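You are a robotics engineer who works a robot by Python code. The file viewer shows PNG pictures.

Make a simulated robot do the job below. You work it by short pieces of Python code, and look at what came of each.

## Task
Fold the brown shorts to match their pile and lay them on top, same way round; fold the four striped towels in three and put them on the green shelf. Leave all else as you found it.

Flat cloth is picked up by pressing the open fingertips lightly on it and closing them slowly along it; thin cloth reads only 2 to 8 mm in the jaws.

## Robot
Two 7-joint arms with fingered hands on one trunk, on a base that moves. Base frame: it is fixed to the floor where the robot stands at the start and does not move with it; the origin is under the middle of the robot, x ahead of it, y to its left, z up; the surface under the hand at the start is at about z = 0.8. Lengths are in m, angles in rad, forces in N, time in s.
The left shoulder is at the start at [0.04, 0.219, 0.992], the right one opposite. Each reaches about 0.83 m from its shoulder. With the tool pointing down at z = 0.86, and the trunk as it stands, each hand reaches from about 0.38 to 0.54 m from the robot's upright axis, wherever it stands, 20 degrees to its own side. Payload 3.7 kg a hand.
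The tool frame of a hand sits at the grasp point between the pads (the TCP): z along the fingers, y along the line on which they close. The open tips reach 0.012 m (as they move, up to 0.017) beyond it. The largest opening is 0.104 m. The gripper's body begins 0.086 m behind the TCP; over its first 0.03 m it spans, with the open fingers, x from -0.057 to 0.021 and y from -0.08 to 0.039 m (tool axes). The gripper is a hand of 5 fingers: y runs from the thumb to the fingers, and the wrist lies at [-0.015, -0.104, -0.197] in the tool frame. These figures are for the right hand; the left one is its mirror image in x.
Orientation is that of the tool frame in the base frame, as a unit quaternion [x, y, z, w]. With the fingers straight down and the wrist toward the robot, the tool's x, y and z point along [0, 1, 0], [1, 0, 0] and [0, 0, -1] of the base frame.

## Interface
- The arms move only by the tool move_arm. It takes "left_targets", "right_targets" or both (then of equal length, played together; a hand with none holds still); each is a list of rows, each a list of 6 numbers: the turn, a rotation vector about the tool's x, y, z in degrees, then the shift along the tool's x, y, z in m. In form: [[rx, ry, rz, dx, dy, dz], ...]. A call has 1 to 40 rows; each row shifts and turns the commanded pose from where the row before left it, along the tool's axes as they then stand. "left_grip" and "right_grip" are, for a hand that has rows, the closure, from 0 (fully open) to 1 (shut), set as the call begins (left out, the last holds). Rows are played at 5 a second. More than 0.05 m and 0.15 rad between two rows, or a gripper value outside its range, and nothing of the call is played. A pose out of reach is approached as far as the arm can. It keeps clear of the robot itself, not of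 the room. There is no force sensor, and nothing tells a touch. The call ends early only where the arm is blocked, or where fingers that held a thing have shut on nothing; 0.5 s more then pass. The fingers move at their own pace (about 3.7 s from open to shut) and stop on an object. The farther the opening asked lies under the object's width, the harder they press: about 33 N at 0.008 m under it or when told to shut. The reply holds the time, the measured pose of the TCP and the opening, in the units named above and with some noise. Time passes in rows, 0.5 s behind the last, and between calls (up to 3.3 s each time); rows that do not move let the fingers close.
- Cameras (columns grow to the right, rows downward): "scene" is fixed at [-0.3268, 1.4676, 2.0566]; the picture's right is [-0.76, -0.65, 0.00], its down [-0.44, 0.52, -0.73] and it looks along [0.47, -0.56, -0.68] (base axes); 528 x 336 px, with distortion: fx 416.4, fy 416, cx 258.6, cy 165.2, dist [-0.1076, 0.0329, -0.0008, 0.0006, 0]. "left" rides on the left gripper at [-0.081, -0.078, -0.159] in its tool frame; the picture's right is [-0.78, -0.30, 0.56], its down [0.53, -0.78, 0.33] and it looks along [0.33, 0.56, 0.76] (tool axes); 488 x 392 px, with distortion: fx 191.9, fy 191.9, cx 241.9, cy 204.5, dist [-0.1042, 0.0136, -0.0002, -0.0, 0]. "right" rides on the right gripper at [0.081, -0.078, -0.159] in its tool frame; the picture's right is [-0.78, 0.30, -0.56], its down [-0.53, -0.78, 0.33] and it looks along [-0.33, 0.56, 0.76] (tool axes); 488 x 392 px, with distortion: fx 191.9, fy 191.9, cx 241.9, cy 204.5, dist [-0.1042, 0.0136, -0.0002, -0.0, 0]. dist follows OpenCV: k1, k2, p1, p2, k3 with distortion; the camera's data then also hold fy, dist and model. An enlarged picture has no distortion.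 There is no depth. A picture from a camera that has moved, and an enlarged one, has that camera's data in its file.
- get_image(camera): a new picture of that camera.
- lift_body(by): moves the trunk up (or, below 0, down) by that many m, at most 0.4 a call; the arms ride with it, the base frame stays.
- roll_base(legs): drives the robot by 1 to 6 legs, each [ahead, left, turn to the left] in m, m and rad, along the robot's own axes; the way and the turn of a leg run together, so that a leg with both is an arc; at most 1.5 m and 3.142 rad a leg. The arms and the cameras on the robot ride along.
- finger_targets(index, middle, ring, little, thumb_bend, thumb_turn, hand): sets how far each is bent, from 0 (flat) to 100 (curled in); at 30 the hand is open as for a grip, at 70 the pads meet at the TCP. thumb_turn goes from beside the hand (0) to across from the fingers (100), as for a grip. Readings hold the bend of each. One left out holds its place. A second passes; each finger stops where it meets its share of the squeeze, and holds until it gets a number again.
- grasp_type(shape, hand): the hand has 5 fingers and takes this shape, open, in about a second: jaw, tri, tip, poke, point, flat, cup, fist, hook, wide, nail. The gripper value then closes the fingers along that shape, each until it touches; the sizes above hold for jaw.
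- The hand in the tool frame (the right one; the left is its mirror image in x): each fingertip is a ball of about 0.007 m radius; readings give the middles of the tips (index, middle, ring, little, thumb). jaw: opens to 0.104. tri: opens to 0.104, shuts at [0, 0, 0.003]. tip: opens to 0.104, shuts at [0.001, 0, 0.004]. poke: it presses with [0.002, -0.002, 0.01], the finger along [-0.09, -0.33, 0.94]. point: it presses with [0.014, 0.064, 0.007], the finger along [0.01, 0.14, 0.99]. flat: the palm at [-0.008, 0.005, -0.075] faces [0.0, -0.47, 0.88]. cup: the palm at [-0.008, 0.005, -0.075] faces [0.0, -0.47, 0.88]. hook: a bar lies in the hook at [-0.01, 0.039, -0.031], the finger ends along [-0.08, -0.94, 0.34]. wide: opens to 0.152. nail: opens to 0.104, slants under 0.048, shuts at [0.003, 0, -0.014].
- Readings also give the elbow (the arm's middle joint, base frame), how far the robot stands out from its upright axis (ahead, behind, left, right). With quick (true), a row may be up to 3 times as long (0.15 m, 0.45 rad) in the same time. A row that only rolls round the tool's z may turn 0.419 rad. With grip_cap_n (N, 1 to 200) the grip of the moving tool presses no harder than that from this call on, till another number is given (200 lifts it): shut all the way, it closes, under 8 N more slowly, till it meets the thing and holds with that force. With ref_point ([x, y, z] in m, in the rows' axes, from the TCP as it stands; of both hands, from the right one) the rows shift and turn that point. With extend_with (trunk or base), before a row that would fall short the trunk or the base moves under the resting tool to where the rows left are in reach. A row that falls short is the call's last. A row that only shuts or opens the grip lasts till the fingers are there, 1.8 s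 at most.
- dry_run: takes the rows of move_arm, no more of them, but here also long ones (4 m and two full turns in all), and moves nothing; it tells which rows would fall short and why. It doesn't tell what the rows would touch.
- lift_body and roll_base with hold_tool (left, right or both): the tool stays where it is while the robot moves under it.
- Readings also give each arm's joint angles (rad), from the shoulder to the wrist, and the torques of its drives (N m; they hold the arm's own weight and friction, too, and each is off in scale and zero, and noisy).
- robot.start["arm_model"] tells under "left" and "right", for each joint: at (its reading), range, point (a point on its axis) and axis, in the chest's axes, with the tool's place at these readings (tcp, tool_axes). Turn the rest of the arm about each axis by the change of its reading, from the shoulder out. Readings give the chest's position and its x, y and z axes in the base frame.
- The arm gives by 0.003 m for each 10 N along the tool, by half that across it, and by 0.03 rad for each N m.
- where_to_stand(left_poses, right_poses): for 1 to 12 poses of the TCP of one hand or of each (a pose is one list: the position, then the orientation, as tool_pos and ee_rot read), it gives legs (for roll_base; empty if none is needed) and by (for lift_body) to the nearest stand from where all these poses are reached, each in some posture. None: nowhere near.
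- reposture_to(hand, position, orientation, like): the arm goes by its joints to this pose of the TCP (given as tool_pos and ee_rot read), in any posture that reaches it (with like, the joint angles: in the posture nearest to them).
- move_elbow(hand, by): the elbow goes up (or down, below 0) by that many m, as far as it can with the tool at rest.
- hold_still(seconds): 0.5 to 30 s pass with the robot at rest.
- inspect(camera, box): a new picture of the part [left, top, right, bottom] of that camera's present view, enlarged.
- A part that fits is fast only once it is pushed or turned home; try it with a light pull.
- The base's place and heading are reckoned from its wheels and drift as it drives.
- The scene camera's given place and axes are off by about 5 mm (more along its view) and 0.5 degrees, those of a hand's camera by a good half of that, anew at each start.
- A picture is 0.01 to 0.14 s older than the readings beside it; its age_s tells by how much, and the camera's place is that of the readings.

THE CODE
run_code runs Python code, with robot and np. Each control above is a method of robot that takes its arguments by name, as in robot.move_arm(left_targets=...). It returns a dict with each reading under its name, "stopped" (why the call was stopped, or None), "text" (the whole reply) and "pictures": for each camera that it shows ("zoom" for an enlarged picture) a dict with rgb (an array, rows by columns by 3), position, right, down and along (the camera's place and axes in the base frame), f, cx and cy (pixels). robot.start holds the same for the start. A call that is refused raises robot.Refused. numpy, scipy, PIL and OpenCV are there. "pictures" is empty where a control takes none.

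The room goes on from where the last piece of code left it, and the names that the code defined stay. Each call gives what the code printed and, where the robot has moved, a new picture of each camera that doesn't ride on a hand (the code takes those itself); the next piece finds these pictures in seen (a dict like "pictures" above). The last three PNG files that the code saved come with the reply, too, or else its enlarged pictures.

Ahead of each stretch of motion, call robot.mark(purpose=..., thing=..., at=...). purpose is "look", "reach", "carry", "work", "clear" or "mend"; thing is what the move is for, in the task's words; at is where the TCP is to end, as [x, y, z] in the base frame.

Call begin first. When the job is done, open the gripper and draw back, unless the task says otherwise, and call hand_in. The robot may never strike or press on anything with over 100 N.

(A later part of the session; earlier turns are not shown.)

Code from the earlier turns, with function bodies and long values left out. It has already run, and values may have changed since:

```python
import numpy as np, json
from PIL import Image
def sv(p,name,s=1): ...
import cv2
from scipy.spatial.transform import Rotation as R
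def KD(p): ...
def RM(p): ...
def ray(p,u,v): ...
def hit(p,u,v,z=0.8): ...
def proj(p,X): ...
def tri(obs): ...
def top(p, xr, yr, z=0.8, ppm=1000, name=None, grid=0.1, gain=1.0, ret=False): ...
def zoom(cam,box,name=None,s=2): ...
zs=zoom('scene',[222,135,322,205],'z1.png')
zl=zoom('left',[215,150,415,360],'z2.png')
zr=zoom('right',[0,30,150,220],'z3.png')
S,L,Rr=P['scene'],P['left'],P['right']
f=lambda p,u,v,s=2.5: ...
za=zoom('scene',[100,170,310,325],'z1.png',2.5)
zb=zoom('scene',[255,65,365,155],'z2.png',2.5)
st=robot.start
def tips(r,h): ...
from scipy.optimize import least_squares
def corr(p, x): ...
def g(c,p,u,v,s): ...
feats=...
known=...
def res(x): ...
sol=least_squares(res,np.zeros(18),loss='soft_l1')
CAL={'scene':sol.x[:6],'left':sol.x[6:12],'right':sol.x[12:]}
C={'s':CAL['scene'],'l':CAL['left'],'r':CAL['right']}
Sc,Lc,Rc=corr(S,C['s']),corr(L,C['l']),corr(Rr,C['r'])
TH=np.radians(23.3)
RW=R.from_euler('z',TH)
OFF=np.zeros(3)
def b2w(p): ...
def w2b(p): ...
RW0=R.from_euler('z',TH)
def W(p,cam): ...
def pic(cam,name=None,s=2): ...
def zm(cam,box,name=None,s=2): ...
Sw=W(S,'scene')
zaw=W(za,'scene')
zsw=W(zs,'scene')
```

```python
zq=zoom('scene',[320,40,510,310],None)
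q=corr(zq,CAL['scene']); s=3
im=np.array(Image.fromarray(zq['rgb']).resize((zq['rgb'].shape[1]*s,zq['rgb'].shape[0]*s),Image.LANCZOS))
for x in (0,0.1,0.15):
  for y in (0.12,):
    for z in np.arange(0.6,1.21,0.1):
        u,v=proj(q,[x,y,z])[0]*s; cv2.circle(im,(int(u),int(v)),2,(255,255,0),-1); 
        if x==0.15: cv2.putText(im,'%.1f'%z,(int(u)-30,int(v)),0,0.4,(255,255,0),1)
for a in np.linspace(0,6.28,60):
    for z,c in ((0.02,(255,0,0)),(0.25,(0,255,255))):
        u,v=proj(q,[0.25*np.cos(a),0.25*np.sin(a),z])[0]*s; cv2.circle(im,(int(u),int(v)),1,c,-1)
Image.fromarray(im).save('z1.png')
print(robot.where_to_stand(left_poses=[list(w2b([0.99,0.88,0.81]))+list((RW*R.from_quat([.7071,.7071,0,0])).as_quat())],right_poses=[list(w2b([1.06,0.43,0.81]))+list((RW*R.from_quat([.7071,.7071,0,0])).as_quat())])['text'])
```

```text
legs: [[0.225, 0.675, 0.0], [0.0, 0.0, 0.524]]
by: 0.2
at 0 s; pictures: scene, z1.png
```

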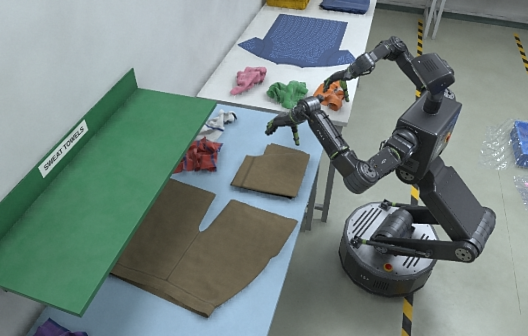

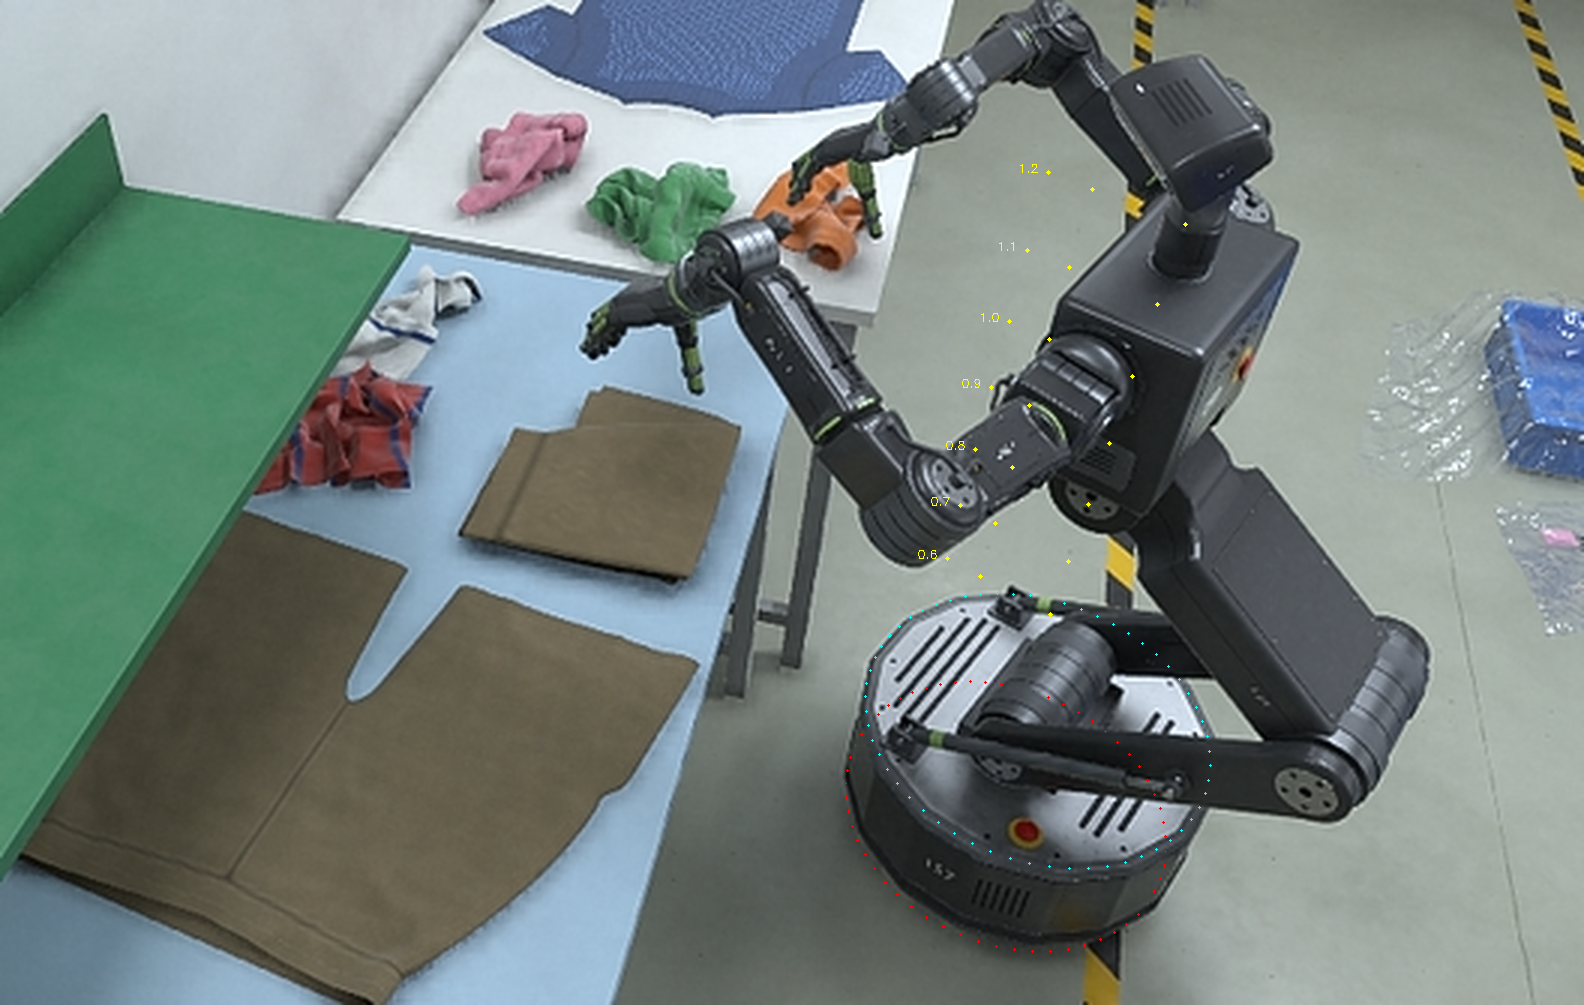

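```python
AM=robot.start['arm_model']
def rotm(a,t):
    a=np.asarray(a,float);a=a/np.linalg.norm(a);K=np.array([[0,-a[2],a[1]],[a[2],0,-a[0]],[-a[1],a[0],0]]);return np.eye(3)+np.sin(t)*K+(1-np.cos(t))*K@K
def fk(h,q):
    m=AM[h];Rm=np.eye(3);t=np.zeros(3);pts=[];axs=[]
    for i in range(7):
        p=np.array(m['point'][i]);a=np.array(m['axis'][i]);pts.append(Rm@p+t);axs.append(Rm@a)
        Ri=rotm(a,q[i]-m['at'][i]); t=Rm@(p-Ri@p)+t; Rm=Rm@Ri
    return Rm@np.array(m['tcp'])+t, Rm@np.array(m['tool_axes']).T, np.array(pts), np.array(axs)
def ik(h,p,Rt,q0,it=120,margin=0.05):
    q=np.array(q0,float);rg=np.array(AM[h]['range']);lo=rg[:,0]+margin;hi=rg[:,1]-margin
    for k in range(it):
        t,Rm,pts,axs=fk(h,q)
        e=np.r_[p-t,0.25*R.from_matrix(Rt@Rm.T).as_rotvec()]
        if np.linalg.norm(e)<3e-4: break
        J=np.vstack([np.cross(axs,t-pts).T,0.25*axs.T])
        free=np.ones(7,bool)
        for _ in range(3):
            Jf=J*free; dq=Jf.T@np.linalg.solve(Jf@Jf.T+4e-4*np.eye(6),e)
            bad=((q<=lo+1e-6)&(dq<0))|((q>=hi-1e-6)&(dq>0))
            if not (bad&free).any(): break
            free&=~bad
        n=np.abs(dq).max(); q=np.clip(q+dq*min(1,0.25/max(n,1e-9)),lo,hi)
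    return q,np.linalg.norm(e)
DOWN=R.from_matrix(np.array([[0,1,0],[1,0,0],[0,0,-1.]]).T)
def ori(yaw=0,pitch=0,roll=0):
    # table axes; yaw: direction thumb->fingers (0 = away from robot); pitch>0: fingers' side rises (z leans along +y_tool); roll>0: z leans to the left of it
    return R.from_euler('z',yaw,degrees=True)*R.from_euler('y',-pitch,degrees=True)*R.from_euler('x',roll,degrees=True)*DOWN
q0={h:np.array(st[h+'_joint angles']) for h in ('left','right')}
for h in ('left','right'):
  sg=1 if h=='left' else -1
  for name,o in [('0',ori(0)),('p15',ori(0,15)),('p30',ori(0,30)),('in45',ori(-45*sg)),('in45r20',ori(-45*sg,0,20*sg)),('in90',ori(-90*sg)),('in90r30',ori(-90*sg,0,30*sg))]:
    for lift in (0,0.1):
      ok=[]
      for x in np.arange(0.1,0.9,0.02):
        q,e=ik(h,np.array([x,0.23*sg,0.81-0.992-lift]),o.as_matrix(),q0['left'])
        if e<1e-3: ok.append(round(x,2))
      print(h,name,lift,(ok[0],ok[-1],len(ok)) if ok else None)
  break
print(fk('left',np.zeros(7))[0],fk('right',np.zeros(7))[0],fk('right',q0['left'])[:2])
```

```text
left 0 0 (np.float64(0.4), np.float64(0.62), 12)
left 0 0.1 (np.float64(0.38), np.float64(0.54), 9)
left p15 0 (np.float64(0.44), np.float64(0.64), 11)
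left p15 0.1 (np.float64(0.4), np.float64(0.54), 8)
left p30 0 (np.float64(0.46), np.float64(0.66), 11)
left p30 0.1 (np.float64(0.42), np.float64(0.52), 6)
left in45 0 (np.float64(0.34), np.float64(0.6), 14)
left in45 0.1 (np.float64(0.32), np.float64(0.54), 12)
left in45r20 0 (np.float64(0.4), np.float64(0.64), 13)
left in45r20 0.1 (np.float64(0.38), np.float64(0.56), 10)
left in90 0 (np.float64(0.24), np.float64(0.52), 15)
left in90 0.1 (np.float64(0.22), np.float64(0.44), 12)
left in90r30 0 (np.float64(0.34), np.float64(0.6), 14)
left in90r30 0.1 (np.float64(0.32), np.float64(0.5), 10)
[ 0.0046  0.204  -0.8292] [ 0.0046 -0.2046 -0.8302] (array([ 0.4027, -0.4612,  0.028 ]), array([[ 0.0055,  1.    ,  0.0087],
       [ 1.    , -0.0055,  0.0034],
       [ 0.0034,  0.0087, -1.    ]]))
at 0 s; pictures: none, as the robot has not moved
```

```python
for x in (0.3,0.4,0.5,0.6,0.66,0.7,0.74):
    q,e=ik('left',np.array([x,0.23,0.81-0.992]),ori(0).as_matrix(),q0['left'],it=400)
    t,Rm,pts,axs=fk('left',q); print(x,q,round(e,4),pts[3],pts[5],np.linalg.norm(pts[5]-pts[1]))
Rl=R.from_quat(st['left_ee_rot'])
for x in (0.3,0.6,0.66,0.7,0.74):
    d=Rl.inv().apply(np.array([x,0.23,0.81])-np.array(st['left_tool_pos']))
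    r=robot.dry_run(left_targets=[[0,0,0]+list(map(float,d))]); print(x,r['text'])
print(r.keys())
```

```text
0.3 [ 0.7651  1.1061 -0.4924  2.4633  1.1721 -1.7742  1.0186] 0.0625 [ 0.1565  0.4964 -0.0945] [0.2746 0.2613 0.0355] 0.24181064635414296
0.4 [-0.5769  2.2196  0.4637  2.4044  1.036  -0.8796  1.5589] 0.0 [0.1627 0.4638 0.1586] [0.2956 0.2449 0.0152] 0.2581732048445417
0.5 [-0.7309  2.4318  0.5016  2.0256  1.2106 -0.6696  1.4078] 0.0002 [0.2171 0.4159 0.1738] [0.3955 0.245  0.0153] 0.3575723708461753
0.6 [-0.9976  2.5156  0.7178  1.5849  1.4615 -0.6771  1.0393] 0.0003 [0.2698 0.3917 0.1326] [0.4954 0.2451 0.0152] 0.4571273198498546
0.66 [-1.1019  2.5156  0.8236  1.4043  1.5236 -0.6596  0.8729] 0.0256 [0.2824 0.3905 0.1096] [0.5289 0.2611 0.0168] 0.4918154887268167
0.7 [-1.1019  2.5156  0.802   1.3534  1.5587 -0.5866  0.8253] 0.055 [0.2824 0.3908 0.1093] [0.5365 0.2755 0.0183] 0.5008742079216083
0.74 [-1.1019  2.5156  0.7848  1.3131  1.5804 -0.5241  0.7944] 0.0858 [0.2823 0.391  0.109 ] [0.542  0.287  0.0198] 0.5078252616264973
0.3 left hand would fall short: row 1 (row 1: joint 4 at its end (1 is at the shoulder); short by 0.106 m and 0.0 rad; the last pose is in reach with the trunk moved by -0.15 m; with extend_with the robot looks for a place from which the rows are in reach)
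left fingertips at the last pose, as now bent (base frame): [[0.358, 0.223, 0.809], [0.359, 0.24, 0.808], [0.36, 0.257, 0.812], [0.356, 0.272, 0.831], [0.241, 0.229, 0.809]]
0.6 every row is in reach
left fingertips at the last pose, as now bent (base frame): [[0.658, 0.223, 0.809], [0.659, 0.24, 0.808], [0.66, 0.257, 0.812], [0.656, 0.272, 0.831], [0.541, 0.228, 0.809]]
0.66 left hand would fall short: row 1 (row 1: joint 1, 2 at its end (1 is at the shoulder); short by 0.01 m and 0.0 rad; another posture of the arm reaches the last pose; with extend_with the robot looks for a place from which the rows are in reach)
left fingertips at the last pose, as now bent (base frame): [[0.718, 0.223, 0.809], [0.719, 0.24, 0.808], [0.72, 0.257, 0.812], [0.716, 0.272, 0.831], [0.601, 0.228, 0.809]]
0.7 left hand would fall short: row 1 (row 1: joint 1, 2 at its end (1 is at the shoulder); short by 0.047 m and 0.0 rad; another posture of the arm reaches the last pose; with extend_with the robot looks for a place from which the rows are in reach)
left fingertips at the last pose, as now bent (base frame): [[0.758, 0.223, 0.809], [0.759, 0.24, 0.808], [0.76, 0.257, 0.812], [0.756, 0.272, 0.831], [0.641, 0.228, 0.809]]
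0.74 left hand would fall short: row 1 (row 1: joint 1, 2 at its end (1 is at the shoulder); short by 0.085 m and 0.0 rad; another posture of the arm reaches the last pose; with extend_with the robot looks for a place from which the rows are in reach)
left fingertips at the last pose, as now bent (base frame): [[0.798, 0.223, 0.809], [0.799, 0.24, 0.808], [0.8, 0.257, 0.812], [0.796, 0.272, 0.831], [0.681, 0.228, 0.809]]
dict_keys(['stopped', 'text', 'left hand would fall short', 'left fingertips at the last pose, as now bent (base frame)', 'pictures'])
at 0 s; pictures: scene
```

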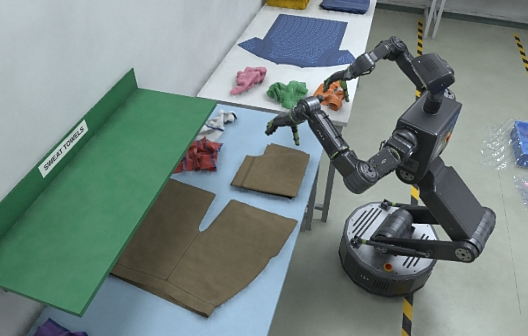

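```python
rng=np.random.default_rng(0)
def ike(h,p,Rt,q0,ez,it=200,margin=0.03):
    # IK with a wish for the elbow's swivel: ez = elbow height in chest axes
    q=np.array(q0,float);rg=np.array(AM[h]['range']);lo=rg[:,0]+margin;hi=rg[:,1]-margin
    for k in range(it):
        t,Rm,pts,axs=fk(h,q)
        e=np.r_[p-t,0.25*R.from_matrix(Rt@Rm.T).as_rotvec(),0.15*(ez-pts[3][2])]
        Je=np.zeros(7);Je[:3]=np.cross(axs[:3],pts[3]-pts[:3])[:,2]
        J=np.vstack([np.cross(axs,t-pts).T,0.25*axs.T,0.15*Je])
        dq=np.linalg.solve(J.T@J+1e-4*np.eye(7),J.T@e)
        n=np.abs(dq).max(); q=np.clip(q+dq*min(1,0.3/max(n,1e-9)),lo,hi)
        if n<1e-4: break
    return q,np.linalg.norm(e[:6])
def sols(h,p,o,ez,n=25):
    rg=np.array(AM[h]['range']);out=[]
    for i in range(n):
        q,e=ike(h,np.array(p),o.as_matrix(),rng.uniform(rg[:,0],rg[:,1]),ez,it=60)
        if e<2e-3 and not any(np.abs(q-x).max()<0.3 for x in out): out.append(q)
    return out
np.set_printoptions(precision=3,suppress=True,linewidth=160)
for name,p,o,ez in [('far',(0.73,0.23,-0.18),ori(0,5),0.0),('mid',(0.55,0.23,-0.18),ori(0,0),0.0),('near p40',(0.48,0.23,-0.17),ori(0,40),-0.08),('in90',(0.5,0.1,-0.18),ori(-90),0.0),('out60',(0.5,0.3,-0.18),ori(60),0.0),('high',(0.5,0.12,0.25),ori(0,45),0.0),('high0',(0.5,0.12,0.2),ori(0,0),0.15)]:
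    for q in sols('left',p,o,ez): print(name,q,fk('left',q)[2][3])
```

```text
far [ 1.564 -0.368  1.53   0.87  -1.138 -0.969 -0.623] [0.343 0.122 0.   ]
far [ 1.562  0.466 -1.525  0.87  -1.935  0.933 -2.631] [ 0.332  0.342 -0.   ]
far [ 1.564 -0.368  1.53   0.87   2.003  0.969  2.518] [0.343 0.122 0.   ]
far [ 1.562  0.466 -1.524  0.87   1.206 -0.934  0.51 ] [ 0.332  0.342 -0.   ]
mid [ 1.555  0.928 -1.499  1.816  1.06  -1.232  0.963] [ 0.245  0.459 -0.   ]
near p40 [ 0.829  1.206 -1.145  2.43  -0.122 -1.179  1.471] [ 0.141  0.507 -0.08 ]
in90 [ 1.559  0.683 -1.502  1.489 -1.115  1.174  2.295] [ 0.298  0.402 -0.   ]
in90 [ 1.558  0.683 -1.501  1.489  2.027 -1.175 -0.847] [ 0.298  0.401 -0.   ]
out60 [ 1.556  0.883 -1.5    1.866 -2.165  1.889 -1.229] [ 0.256  0.449 -0.   ]
out60 [ 1.556  0.883 -1.5    1.866  0.977 -1.889  1.913] [ 0.256  0.449 -0.   ]
high [ 1.589 -0.32   0.008  1.815 -0.344 -1.956 -0.088] [0.34  0.117 0.027]
at 0 s; pictures: none, as the robot has not moved
```

```python
from scipy.spatial.transform import Slerp
HS=('left','right')
LAST={'r':st}; CMD={}
def meas(h,r=None):
    r=r or LAST['r']; return b2w(r[h+'_tool_pos']), RW.inv()*R.from_quat(r[h+'_ee_rot'])
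def sync(hs=HS):
    for h in hs: CMD[h]=meas(h)
sync()
def ypr(o):
    e=(o*DOWN.inv()).as_euler('ZYX',degrees=True); return np.array([e[0],-e[1],e[2]])
def base(r=None):
    r=r or LAST['r']; x,y,a=r['robot x, y, heading']; p=b2w([x,y,0]); return np.array([p[0],p[1],np.degrees(a)-RW.as_euler('zyx',degrees=True)[0]])
def show(r=None,full=False):
    r=r or LAST['r']
    print('t',r['time_s'],'stopped',r['stopped'],'base',base(r),'chest z',r['chest position'][2])
    for h in HS:
        p,o=meas(h,r); print(' ',h,p,'ypr',np.round(ypr(o),1),'open',r[h+'_opening'],'err',np.round((p-CMD[h][0])*1000,1),'elb',b2w(r[h+'_elbow']),'q',np.round(r[h+'_joint angles'],2))
        if full: print('     tq',r[h+'_joint torques'],'bend',r[h+'_bend'],'\n     tips',np.round(r[h+'_fingertips'],4).tolist())
    for k in r:
        if 'short' in k: print(k,r[k])
def wtips(h,r=None):
    r=r or LAST['r'];p,o=meas(h,r);return p+o.apply(np.array(r[h+'_fingertips']))
def poses(wl,wr,step=0.035,astep=0.12,ns=None):
    # wl, wr: lists of (pos, ori or None) waypoints; equal length if both
    Wp={h:w for h,w in zip(HS,(wl,wr)) if w}
    n=len(next(iter(Wp.values()))); out={h:[] for h in Wp}; cur={h:CMD[h] for h in Wp}
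    for i in range(n):
        tg={h:(np.array(Wp[h][i][0],float) if Wp[h][i][0] is not None else cur[h][0],Wp[h][i][1] if Wp[h][i][1] is not None else cur[h][1]) for h in Wp}
        s=step[i] if isinstance(step,(list,tuple)) else step
        k=max(1,max(int(np.ceil(max(np.linalg.norm(tg[h][0]-cur[h][0])/s,(cur[h][1].inv()*tg[h][1]).magnitude()/astep)-1e-6)) for h in Wp))
        if ns and ns[i]: k=max(k,ns[i])
        for h in Wp:
            rv=(cur[h][1].inv()*tg[h][1]).as_rotvec()
            for j in range(1,k+1): out[h].append((cur[h][0]+(tg[h][0]-cur[h][0])*j/k,cur[h][1]*R.from_rotvec(rv*j/k)))
            cur[h]=tg[h]
    return out
def rows(h,ps,start=None):
    p,o=start or CMD[h]; out=[]
    for p2,o2 in ps:
        out.append([float(x) for x in np.r_[np.degrees((o.inv()*o2).as_rotvec()),o.inv().apply(p2-p)]]); p,o=p2,o2
    return out
def play(PS,gl=None,gr=None,**kw):
    n=len(next(iter(PS.values())))
    for a in range(0,n,40):
        args={h+'_targets':rows(h,PS[h][a:a+40]) for h in PS}
        if a==0:
            if gl is not None: args['left_grip']=gl
            if gr is not None: args['right_grip']=gr
        r=robot.move_arm(**args,**kw); LAST['r']=r
        for h in PS: CMD[h]=PS[h][a:a+40][-1]
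        if r['stopped'] or any('short' in k for k in r):
            print('!!',r['text'][:600]); sync(list(PS)); break
    return r
def go(wl=None,wr=None,gl=None,gr=None,step=0.035,astep=0.12,ns=None,**kw):
    return play(poses(wl,wr,step,astep,ns),gl,gr,**kw)
def dry(wl=None,wr=None):
    PS=poses(wl,wr,0.1,0.3); r=robot.dry_run(**{h+'_targets':rows(h,PS[h]) for h in PS}); print('\n'.join(l for l in r['text'].split('\n') if 'fingertips' not in l))
def mark(purpose,thing,at): robot.mark(purpose=purpose,thing=thing,at=[float(x) for x in w2b(at)])
def drive(u,v,hd,**kw):
    b=base(); a=np.radians(b[2]); d=np.array([u-b[0],v-b[1]]); dl=np.array([[np.cos(a),np.sin(a)],[-np.sin(a),np.cos(a)]])@d
    t=np.radians(hd-b[2])
    if abs(t)>1e-4:
        A=np.array([[np.sin(t),-(1-np.cos(t))],[1-np.cos(t),np.sin(t)]])/t; dl=np.linalg.solve(A,dl)
    r=robot.roll_base(legs=[[float(dl[0]),float(dl[1]),float(t)]],**kw); LAST['r']=r; sync(); return r
def lift(by,**kw):
    r=robot.lift_body(by=float(by),**kw); LAST['r']=r; sync(); return r
def repost(h,p,o,like):
    r=robot.reposture_to(hand=h,position=[float(x) for x in w2b(p)],orientation=[float(x) for x in (RW*o).as_quat()],like=[float(x) for x in like]); LAST['r']=r; sync([h]); return r
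def chest(r=None):
    r=r or LAST['r']; return b2w(r['chest position']), RW.inv().as_matrix()@np.array(r['chest axes']).T
qn=np.array([1.5,0.9,-1.45,1.8,0.9,-1.1,1.0])
tg={}
for h,sg in (('left',1),('right',-1)):
    q,e=ike(h,np.array([0.52,0.23*sg,0.95-0.992]),ori(0,20).as_matrix(),qn,-0.02); print(h,q,e); tg[h]=q
    for s in np.linspace(0,1,9):
        t,Rm,pts,_=fk(h,q0[h]+(q-q0[h])*s); print('  ',b2w(t+[0,0,.992]),b2w(pts[3]+[0,0,.992]))
```

```text
left [ 1.391  0.999 -0.959  2.12   0.871 -1.478  0.964] 1.1762078360726437e-07
   [0.551 0.26  1.022] [0.245 0.463 1.082]
   [0.556 0.27  0.989] [0.247 0.47  1.049]
   [0.563 0.263 0.958] [0.257 0.47  1.017]
   [0.571 0.241 0.933] [0.273 0.463 0.989]
   [0.578 0.206 0.917] [0.294 0.449 0.968]
   [0.583 0.161 0.911] [0.319 0.43  0.955]
   [0.585 0.111 0.916] [0.346 0.405 0.951]
   [0.58  0.058 0.93 ] [0.371 0.377 0.957]
   [0.569 0.006 0.95 ] [0.393 0.347 0.972]
right [ 1.408  0.986 -0.976  2.12   0.868 -1.488  0.974] 1.0970273505281529e-07
   [ 0.41  -0.114  0.999] [ 0.197 -0.353  1.139]
   [ 0.38  -0.027  1.005] [ 0.189 -0.386  1.115]
   [0.355 0.022 1.081] [ 0.177 -0.417  1.091]
   [0.365 0.004 1.181] [ 0.16  -0.444  1.066]
   [ 0.409 -0.079  1.248] [ 0.139 -0.468  1.042]
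   [ 0.461 -0.193  1.245] [ 0.114 -0.489  1.02 ]
   [ 0.487 -0.302  1.171] [ 0.085 -0.506  1.   ]
   [ 0.463 -0.378  1.059] [ 0.054 -0.519  0.984]
   [ 0.387 -0.417  0.95 ] [ 0.02  -0.528  0.972]
at 0 s; pictures: none, as the robot has not moved
```

```python
mark('reach','brown shorts',[0.99,0.89,0.81])
b=base(); oB=R.from_euler('z',b[2],degrees=True)
for h,sg in (('left',1),('right',-1)):
    p=oB.apply([0.52,0.23*sg,0.95])+[b[0],b[1],0]
    try:
        repost(h,p,oB*ori(0,20),tg[h])
    except robot.Refused as e: print(h,'refused',e)
show()
```

```text
t 8.4 stopped None base [  0.      0.    -23.071] chest z 0.9931
  left [0.57  0.008 0.949] ypr [-23.   19.8  -0.1] open 0.1036 err [-0.8 -0.9 -0.3] elb [0.393 0.352 0.978] q [ 1.43  1.01 -1.    2.13  0.88 -1.47  0.99]
  right [ 0.389 -0.415  0.95 ] ypr [-22.9  20.1   0. ] open 0.1039 err [0. 0. 0.] elb [ 0.018 -0.527  0.978] q [ 1.43  1.   -1.    2.12  0.88 -1.46  0.98]
at 8 s; pictures: scene
```

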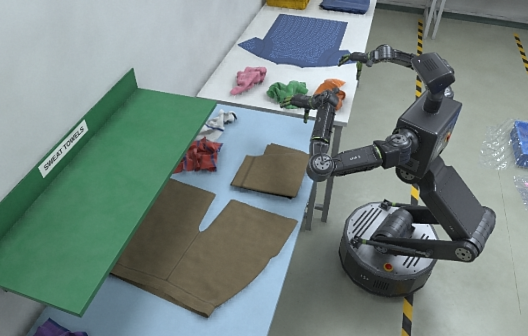

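```python
r=drive(0.20,0.65,4); show(); print(r['stands out'])
Lw=pic('left','l.png',2.5); Rw=pic('right','r.png',2.5); Sw=pic('scene','s.png',2)
```

```text
t 12.7 stopped None base [0.203 0.67  4.603] chest z 0.9932
  left [0.702 0.94  0.949] ypr [ 4.8 19.7 -0.2] open 0.1036 err [0. 0. 0.] elb [0.385 1.163 0.978] q [ 1.43  1.01 -1.    2.13  0.88 -1.47  0.99]
  right [0.739 0.482 0.95 ] ypr [ 5.  20.1  0.1] open 0.1039 err [0. 0. 0.] elb [0.464 0.21  0.978] q [ 1.43  1.   -1.    2.12  0.88 -1.47  0.98]
[0.59, 0.43, 0.55, 0.55]
at 13 s; pictures: scene, l.png, r.png, s.png
```

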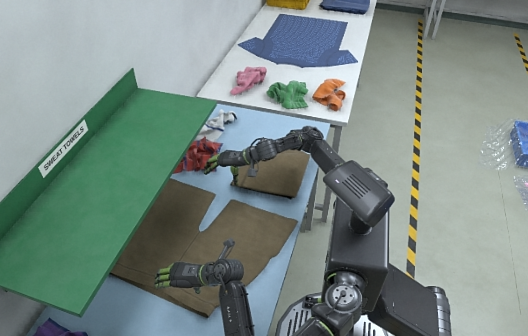

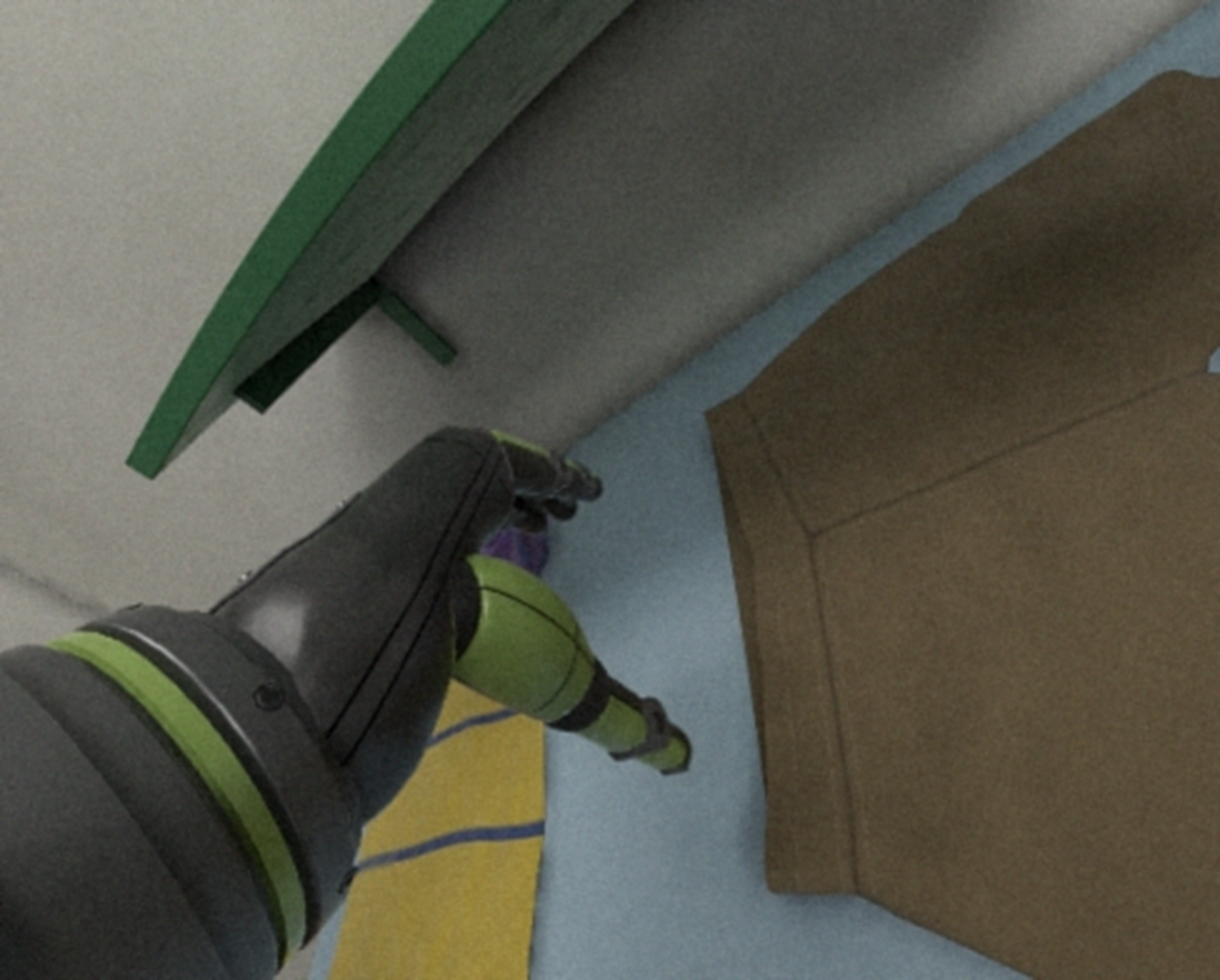

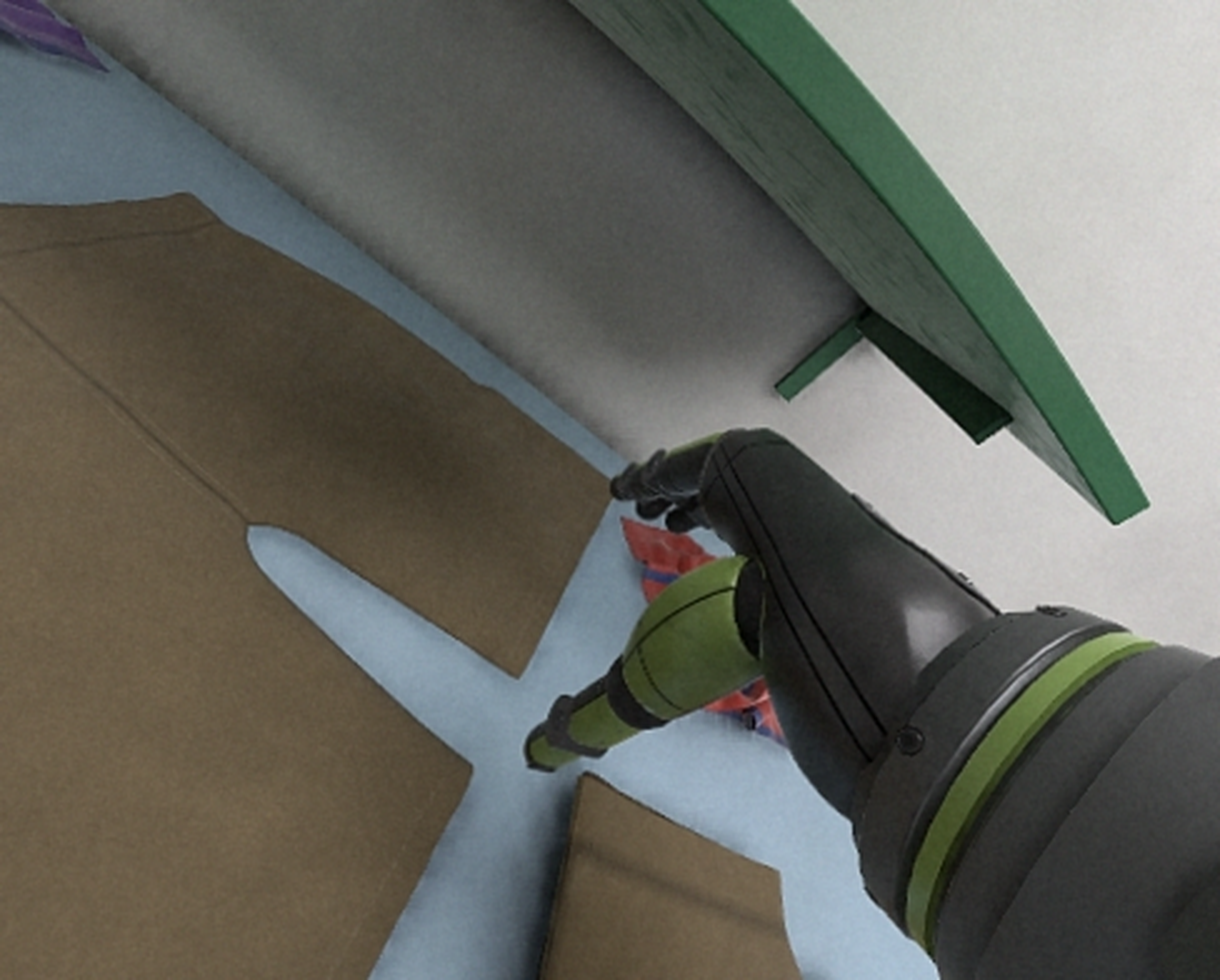

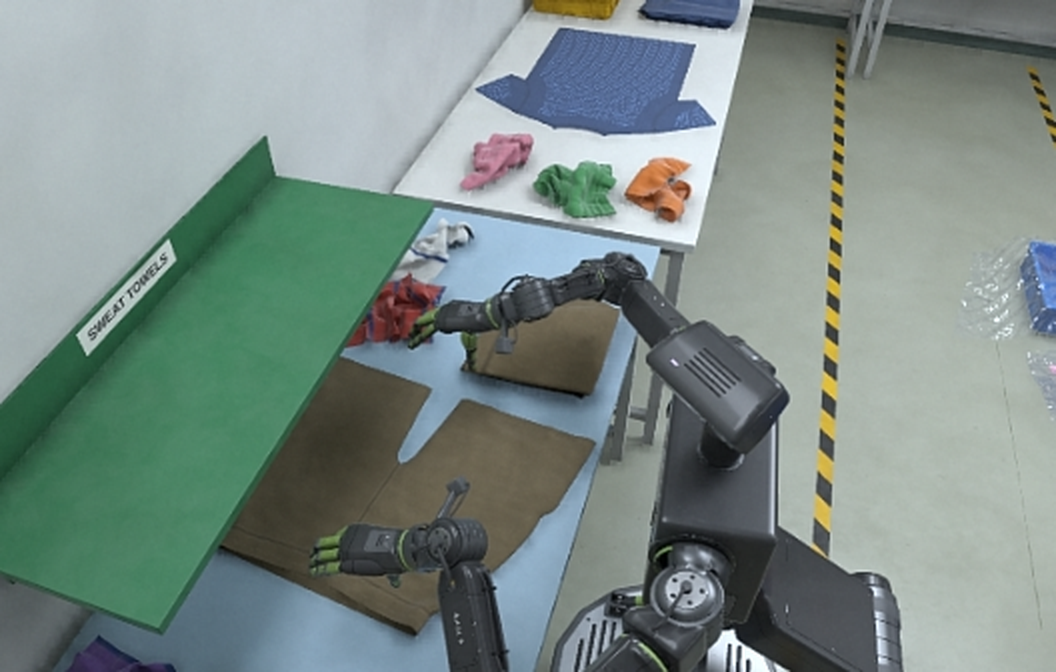

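```python
top(Lw,(0.35,1.2),(0.3,1.7),z=0.803,ppm=900,name='t.png',gain=1.4)
top(Rw,(0.35,1.2),(0.1,1.5),z=0.803,ppm=900,name='t2.png',gain=1.2)
print('crotch',tri([f(Lw,1207,372),f(Rw,248,524),f(zaw,643,322)]))
print('crotch',hit(*f(Lw,1207,372),.803),hit(*f(Rw,248,524),.803),hit(*f(zaw,643,322),.803))
print('wmid',hit(*f(Lw,813,537),.805),hit(*f(zaw,466,583),.805))
print('hemFin',hit(*f(Rw,519,679),.803),hit(*f(zaw,728,128),.803))
print('pile wl',hit(*f(Rw,585,772),.822),'wr',hit(*f(Rw,779,872),.822))
print('wF',tri([f(Lw,704,412),f(Rw,188,193)]))
print('wF2',tri([f(Lw,742,393),f(Rw,218,221)]))
print('notch',tri([f(Lw,965,207),f(Rw,490,388)]))
print('hem F out',hit(*f(Lw,1170,70),.803))
def hitu(p,u,v,U):
    o,d=ray(p,u,v); return o+d*(U-o[0])/d[0]
print('R shelf corner',hitu(*f(Rw,1150,505),0.823),hitu(*f(Rw,1116,525),0.823),'bracket',hitu(*f(Rw,862,305),1.16),hitu(*f(Rw,858,330),1.15),hitu(*f(Rw,786,402),1.15),hit(*f(Rw,1012,420),1.12))
print('L shelf corner',hitu(*f(Lw,127,462),0.823),hitu(*f(Lw,152,479),0.823),'bracket',hitu(*f(Lw,375,278),1.16),hitu(*f(Lw,380,303),1.15),hitu(*f(Lw,448,364),1.15),hit(*f(Lw,235,393),1.12))
zc=zm('scene',[300,170,420,320],'z1.png',3)
```

```text
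crotch (array([0.779, 0.639, 0.801]), [0.0044544598636655245, 0.0009508784932457083, 0.003827006977693714])
crotch [0.78  0.644 0.803] [0.777 0.638 0.803] [0.777 0.637 0.803]
wmid [0.806 0.871 0.805] [0.803 0.864 0.805]
hemFin [0.788 0.447 0.803] [0.787 0.444 0.803]
pile wl [0.741 0.393 0.822] wr [0.74  0.204 0.822]
wF (array([1.012, 0.911, 0.808]), [0.0016447087687448075, 0.0016447087687450667])
wF2 (array([1.003, 0.869, 0.809]), [0.0009079273429498441, 0.0009079273429497345])
notch (array([1.084, 0.593, 0.8  ]), [0.0015301245461576771, 0.0015301245461576411])
hem F out [1.084 0.4   0.803]
R shelf corner [0.823 0.28  1.14 ] [0.823 0.28  1.122] bracket [1.16  0.346 1.117] [1.15  0.332 1.098] [1.15  0.323 0.992] [0.892 0.323 1.12 ]
L shelf corner [0.823 1.188 1.139] [0.823 1.189 1.121] bracket [1.16  1.131 1.115] [1.15  1.145 1.093] [1.15  1.143 0.99 ] [0.901 1.155 1.12 ]
at 13 s; pictures: t.png, t2.png, z1.png
```

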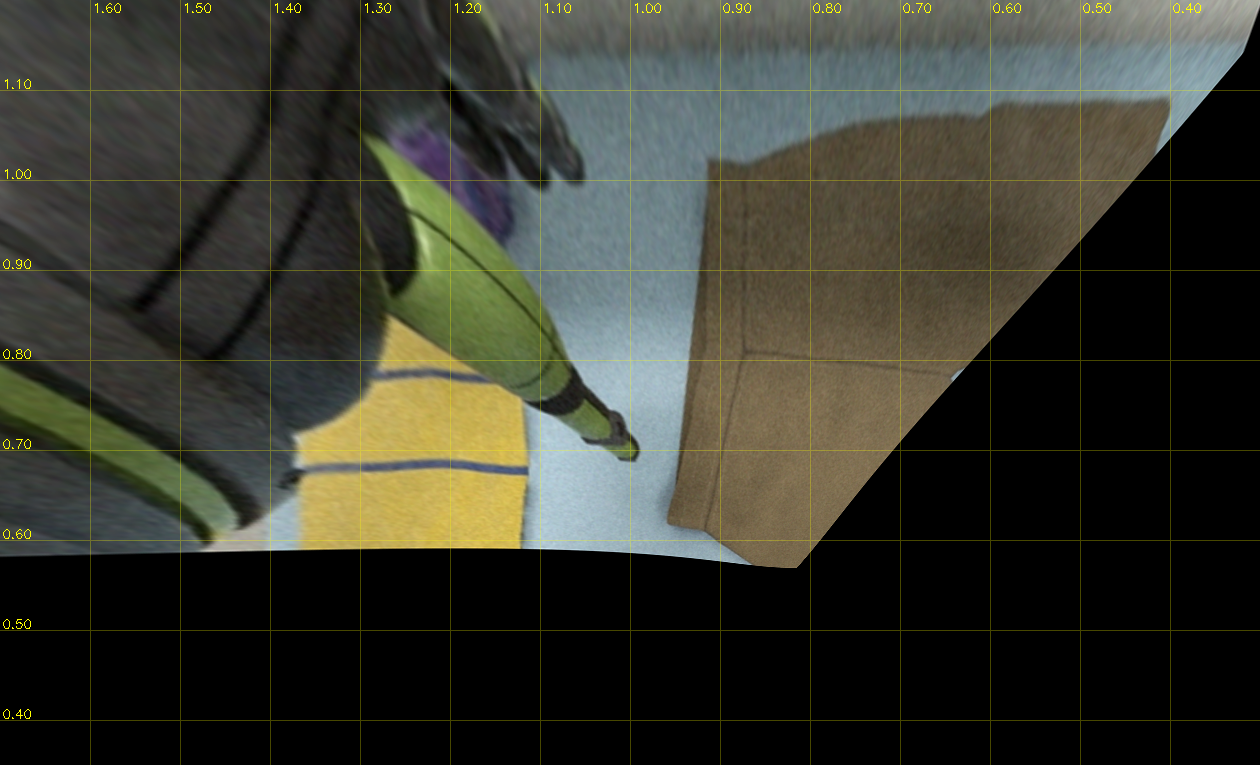

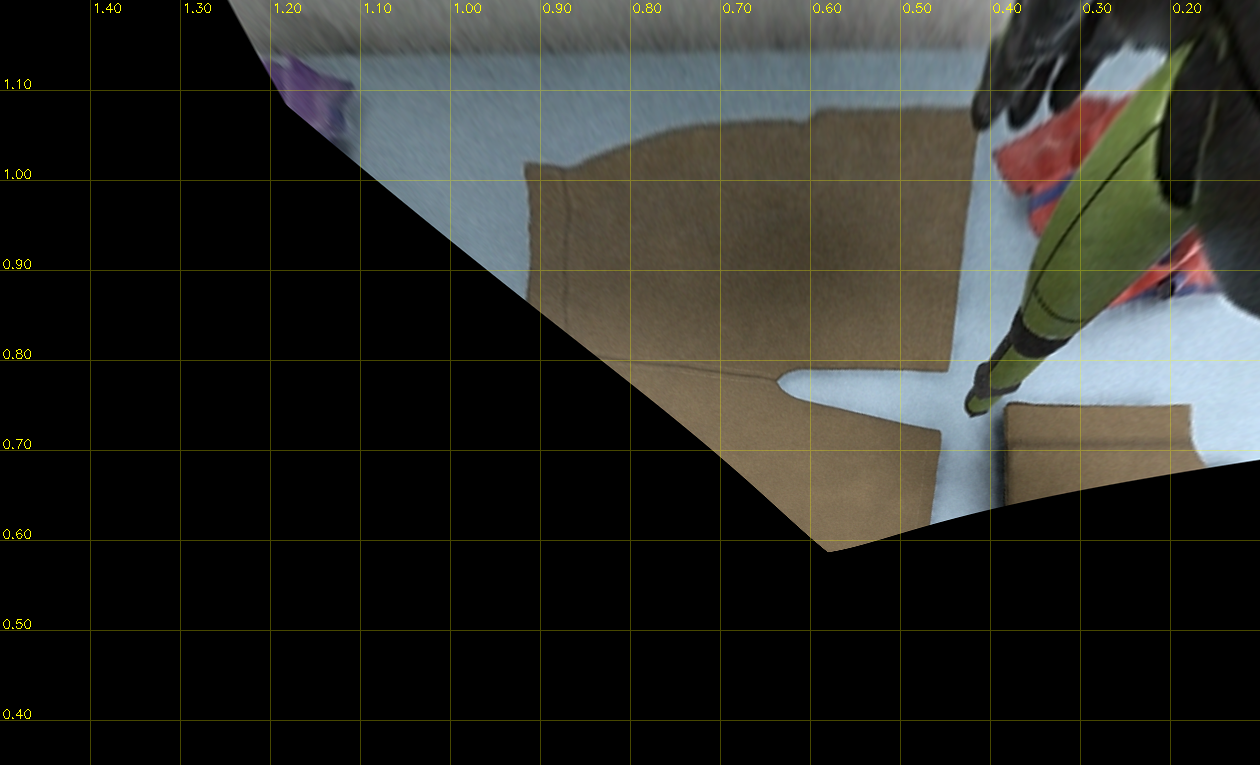

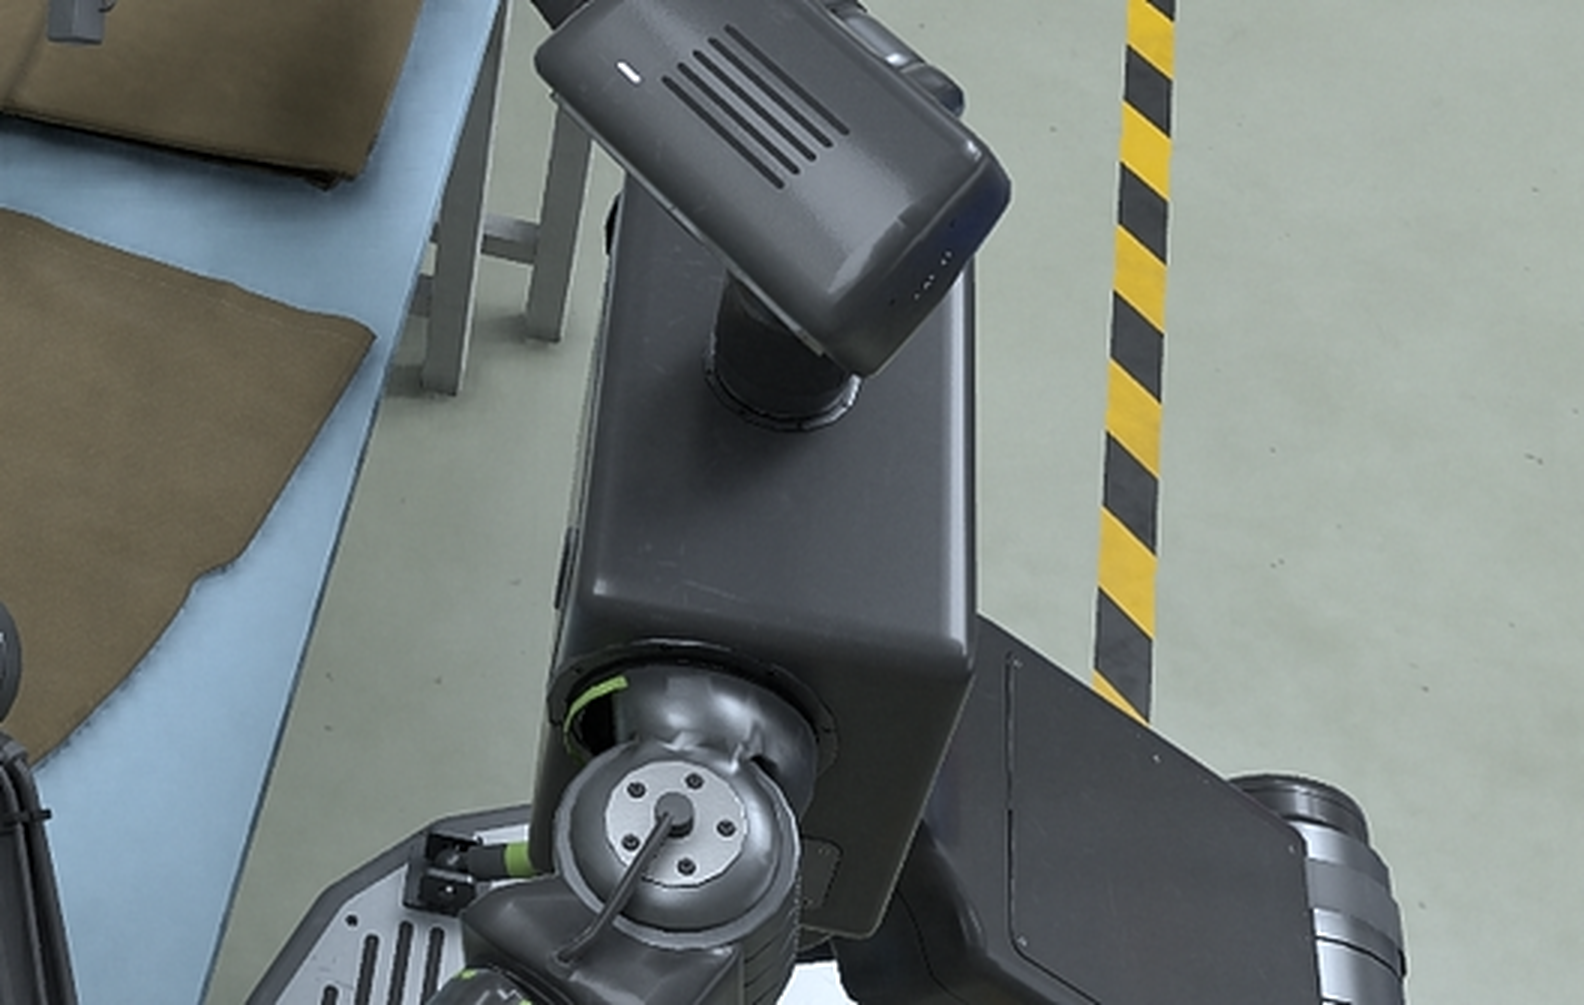

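```python
cp,cR=chest()
for (u,v) in [(555,600),(533,830),(608,230),(625,180),(548,700),(597,595),(972,655),(878,932)]:
    print((u,v),[np.round(cR.T@(hit(*f(zc,u,v,3),z)-cp),3) for z in (1.08,0.95,0.8)])
for bu,hd in ((0.30,3),(0.305,0),(0.30,6)):
  for h,p in (('left',(1.0,0.885,0.815)),('right',(1.068,0.435,0.815))):
    for pit in (0,10,20):
        oB=R.from_euler('z',hd,degrees=True); pl=oB.inv().apply(np.array(p)-[bu,0.66,0.993])
        q,e=ike(h,pl,(oB.inv()*ori(-3,pit)).as_matrix(),qn,0.0); pts=fk(h,q)[2]
        print(bu,hd,h,pit,np.round(q,2),round(e,4),np.linalg.norm(pts[5]-pts[1]).round(3))
```

```text
(555, 600) [array([0.106, 0.143, 0.087]), array([ 0.101,  0.055, -0.043]), array([ 0.096, -0.046, -0.193])]
(533, 830) [array([0.103, 0.25 , 0.087]), array([ 0.098,  0.176, -0.043]), array([ 0.093,  0.091, -0.193])]
(608, 230) [array([ 0.103, -0.067,  0.087]), array([ 0.098, -0.182, -0.043]), array([ 0.092, -0.316, -0.193])]
(625, 180) [array([ 0.098, -0.1  ,  0.087]), array([ 0.092, -0.221, -0.043]), array([ 0.085, -0.359, -0.193])]
(548, 700) [array([0.104, 0.191, 0.087]), array([ 0.099,  0.11 , -0.043]), array([ 0.093,  0.016, -0.193])]
(597, 595) [array([0.089, 0.137, 0.087]), array([ 0.082,  0.048, -0.043]), array([ 0.074, -0.054, -0.193])]
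(972, 655) [array([-0.065,  0.132,  0.087]), array([-0.092,  0.043, -0.043]), array([-0.124, -0.06 , -0.193])]
(878, 932) [array([-0.029,  0.263,  0.087]), array([-0.052,  0.192, -0.043]), array([-0.078,  0.109, -0.193])]
0.3 3 left 0 [ 1.56  0.41 -1.46  0.88  1.25 -1.04  0.42] 0.0 0.569
0.3 3 left 10 [ 1.56  0.54 -1.57  1.13  1.1  -0.86  0.66] 0.0 0.537
0.3 3 left 20 [ 1.57  0.63 -1.67  1.31  0.84 -0.71  0.96] 0.0 0.509
0.3 3 right 0 [ 1.53  0.13 -0.65  0.19  0.59 -1.03  0.1 ] 0.0012 0.611
0.3 3 right 10 [ 1.57  0.45 -1.58  0.78  1.15 -0.84  0.6 ] 0.0 0.58
0.3 3 right 20 [ 1.58  0.56 -1.7   1.02  0.88 -0.71  0.96] 0.0 0.552
0.305 0 left 0 [ 1.56  0.53 -1.47  1.01  1.23 -1.06  0.49] 0.0 0.553
0.305 0 left 10 [ 1.56  0.65 -1.57  1.24  1.07 -0.88  0.72] 0.0 0.52
0.305 0 left 20 [ 1.57  0.73 -1.67  1.4   0.8  -0.75  1.01] 0.0 0.493
0.305 0 right 0 [ 1.53  0.05 -0.38  0.15  0.34 -1.01  0.07] 0.0061 0.611
0.305 0 right 10 [ 1.57  0.36 -1.59  0.71  1.18 -0.83  0.56] 0.0 0.586
0.305 0 right 20 [ 1.58  0.48 -1.71  0.97  0.91 -0.69  0.93] 0.0 0.558
0.3 6 left 0 [ 1.56  0.3  -1.45  0.77  1.27 -1.03  0.35] 0.0 0.581
0.3 6 left 10 [ 1.57  0.45 -1.57  1.05  1.14 -0.84  0.61] 0.0 0.548
0.3 6 left 20 [ 1.57  0.54 -1.68  1.24  0.87 -0.69  0.93] 0.0 0.521
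0.3 6 right 0 [ 1.56  0.37 -1.38  0.49  1.21 -1.03  0.32] 0.0 0.601
0.3 6 right 10 [ 1.57  0.56 -1.58  0.89  1.11 -0.86  0.66] 0.0 0.568
0.3 6 right 20 [ 1.58  0.66 -1.7   1.1   0.84 -0.73  1.  ] 0.0 0.541
at 13 s; pictures: none, as the robot has not moved
```

```python
mark('reach','brown shorts',[0.996,0.878,0.85])
r=drive(0.295,0.665,5.5); show()
wl=[((0.90,0.90,0.87),ori(-3,14)),((0.996,0.878,0.845),ori(-6,0))]
wr=[((0.93,0.47,0.87),ori(0,14)),((1.062,0.445,0.845),ori(-3,4))]
dry(wl,wr)
```

```text
t 14.3 stopped None base [0.296 0.662 5.462] chest z 0.9932
  left [0.79  0.942 0.948] ypr [ 5.6 19.8 -0.1] open 0.1036 err [0. 0. 0.] elb [0.469 1.161 0.978] q [ 1.43  1.01 -1.    2.13  0.88 -1.47  0.99]
  right [0.835 0.485 0.95 ] ypr [ 5.8 20.   0. ] open 0.1039 err [0. 0. 0.] elb [0.561 0.209 0.978] q [ 1.43  1.   -1.    2.12  0.88 -1.47  0.98]
every row is in reach
at 14 s; pictures: scene
```

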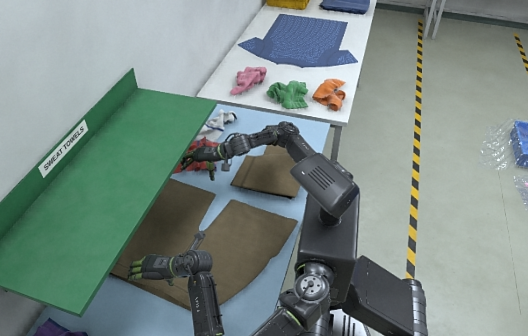

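```python
r=go(wl,wr,gl=0.5,gr=0.5,step=0.025); show(full=True)
Lw=pic('left','l.png',2); Rw=pic('right','r.png',2)
```

```text
t 17.8 stopped None base [0.296 0.662 5.462] chest z 0.9927
  left [0.995 0.878 0.846] ypr [-6.2  0.1 -0.1] open 0.0515 err [-1.   0.   1.1] elb [0.614 0.984 0.982] q [ 1.51  0.28 -1.14  0.78  1.07 -1.18  0.25]
     tq [17.06, 0.33, 4.65, 2.1, -0.19, 0.5, -0.05] bend [50.0, 50.0, 50.0, 50.0, 50.0, 100.0] 
     tips [[-0.0056, 0.0324, 0.0034], [0.0114, 0.034, 0.0047], [0.0279, 0.0337, -0.0005], [0.0426, 0.0361, -0.0126], [-0.0006, -0.0339, 0.0029]]
  right [1.061 0.445 0.846] ypr [-3.   4.2 -0.2] open 0.051 err [-0.6 -0.4  1. ] elb [0.66  0.365 0.981] q [ 1.5   0.42 -1.11  0.69  0.92 -1.12  0.4 ]
     tq [17.96, -0.07, 4.09, 1.6, -0.41, 0.66, -0.15] bend [50.0, 50.0, 50.0, 50.0, 51.0, 100.0] 
     tips [[0.0056, 0.033, 0.004], [-0.0112, 0.0334, 0.004], [-0.0269, 0.0338, 0.0005], [-0.0425, 0.0358, -0.0126], [0.0003, -0.0336, 0.0032]]
at 18 s; pictures: scene, l.png, r.png
```

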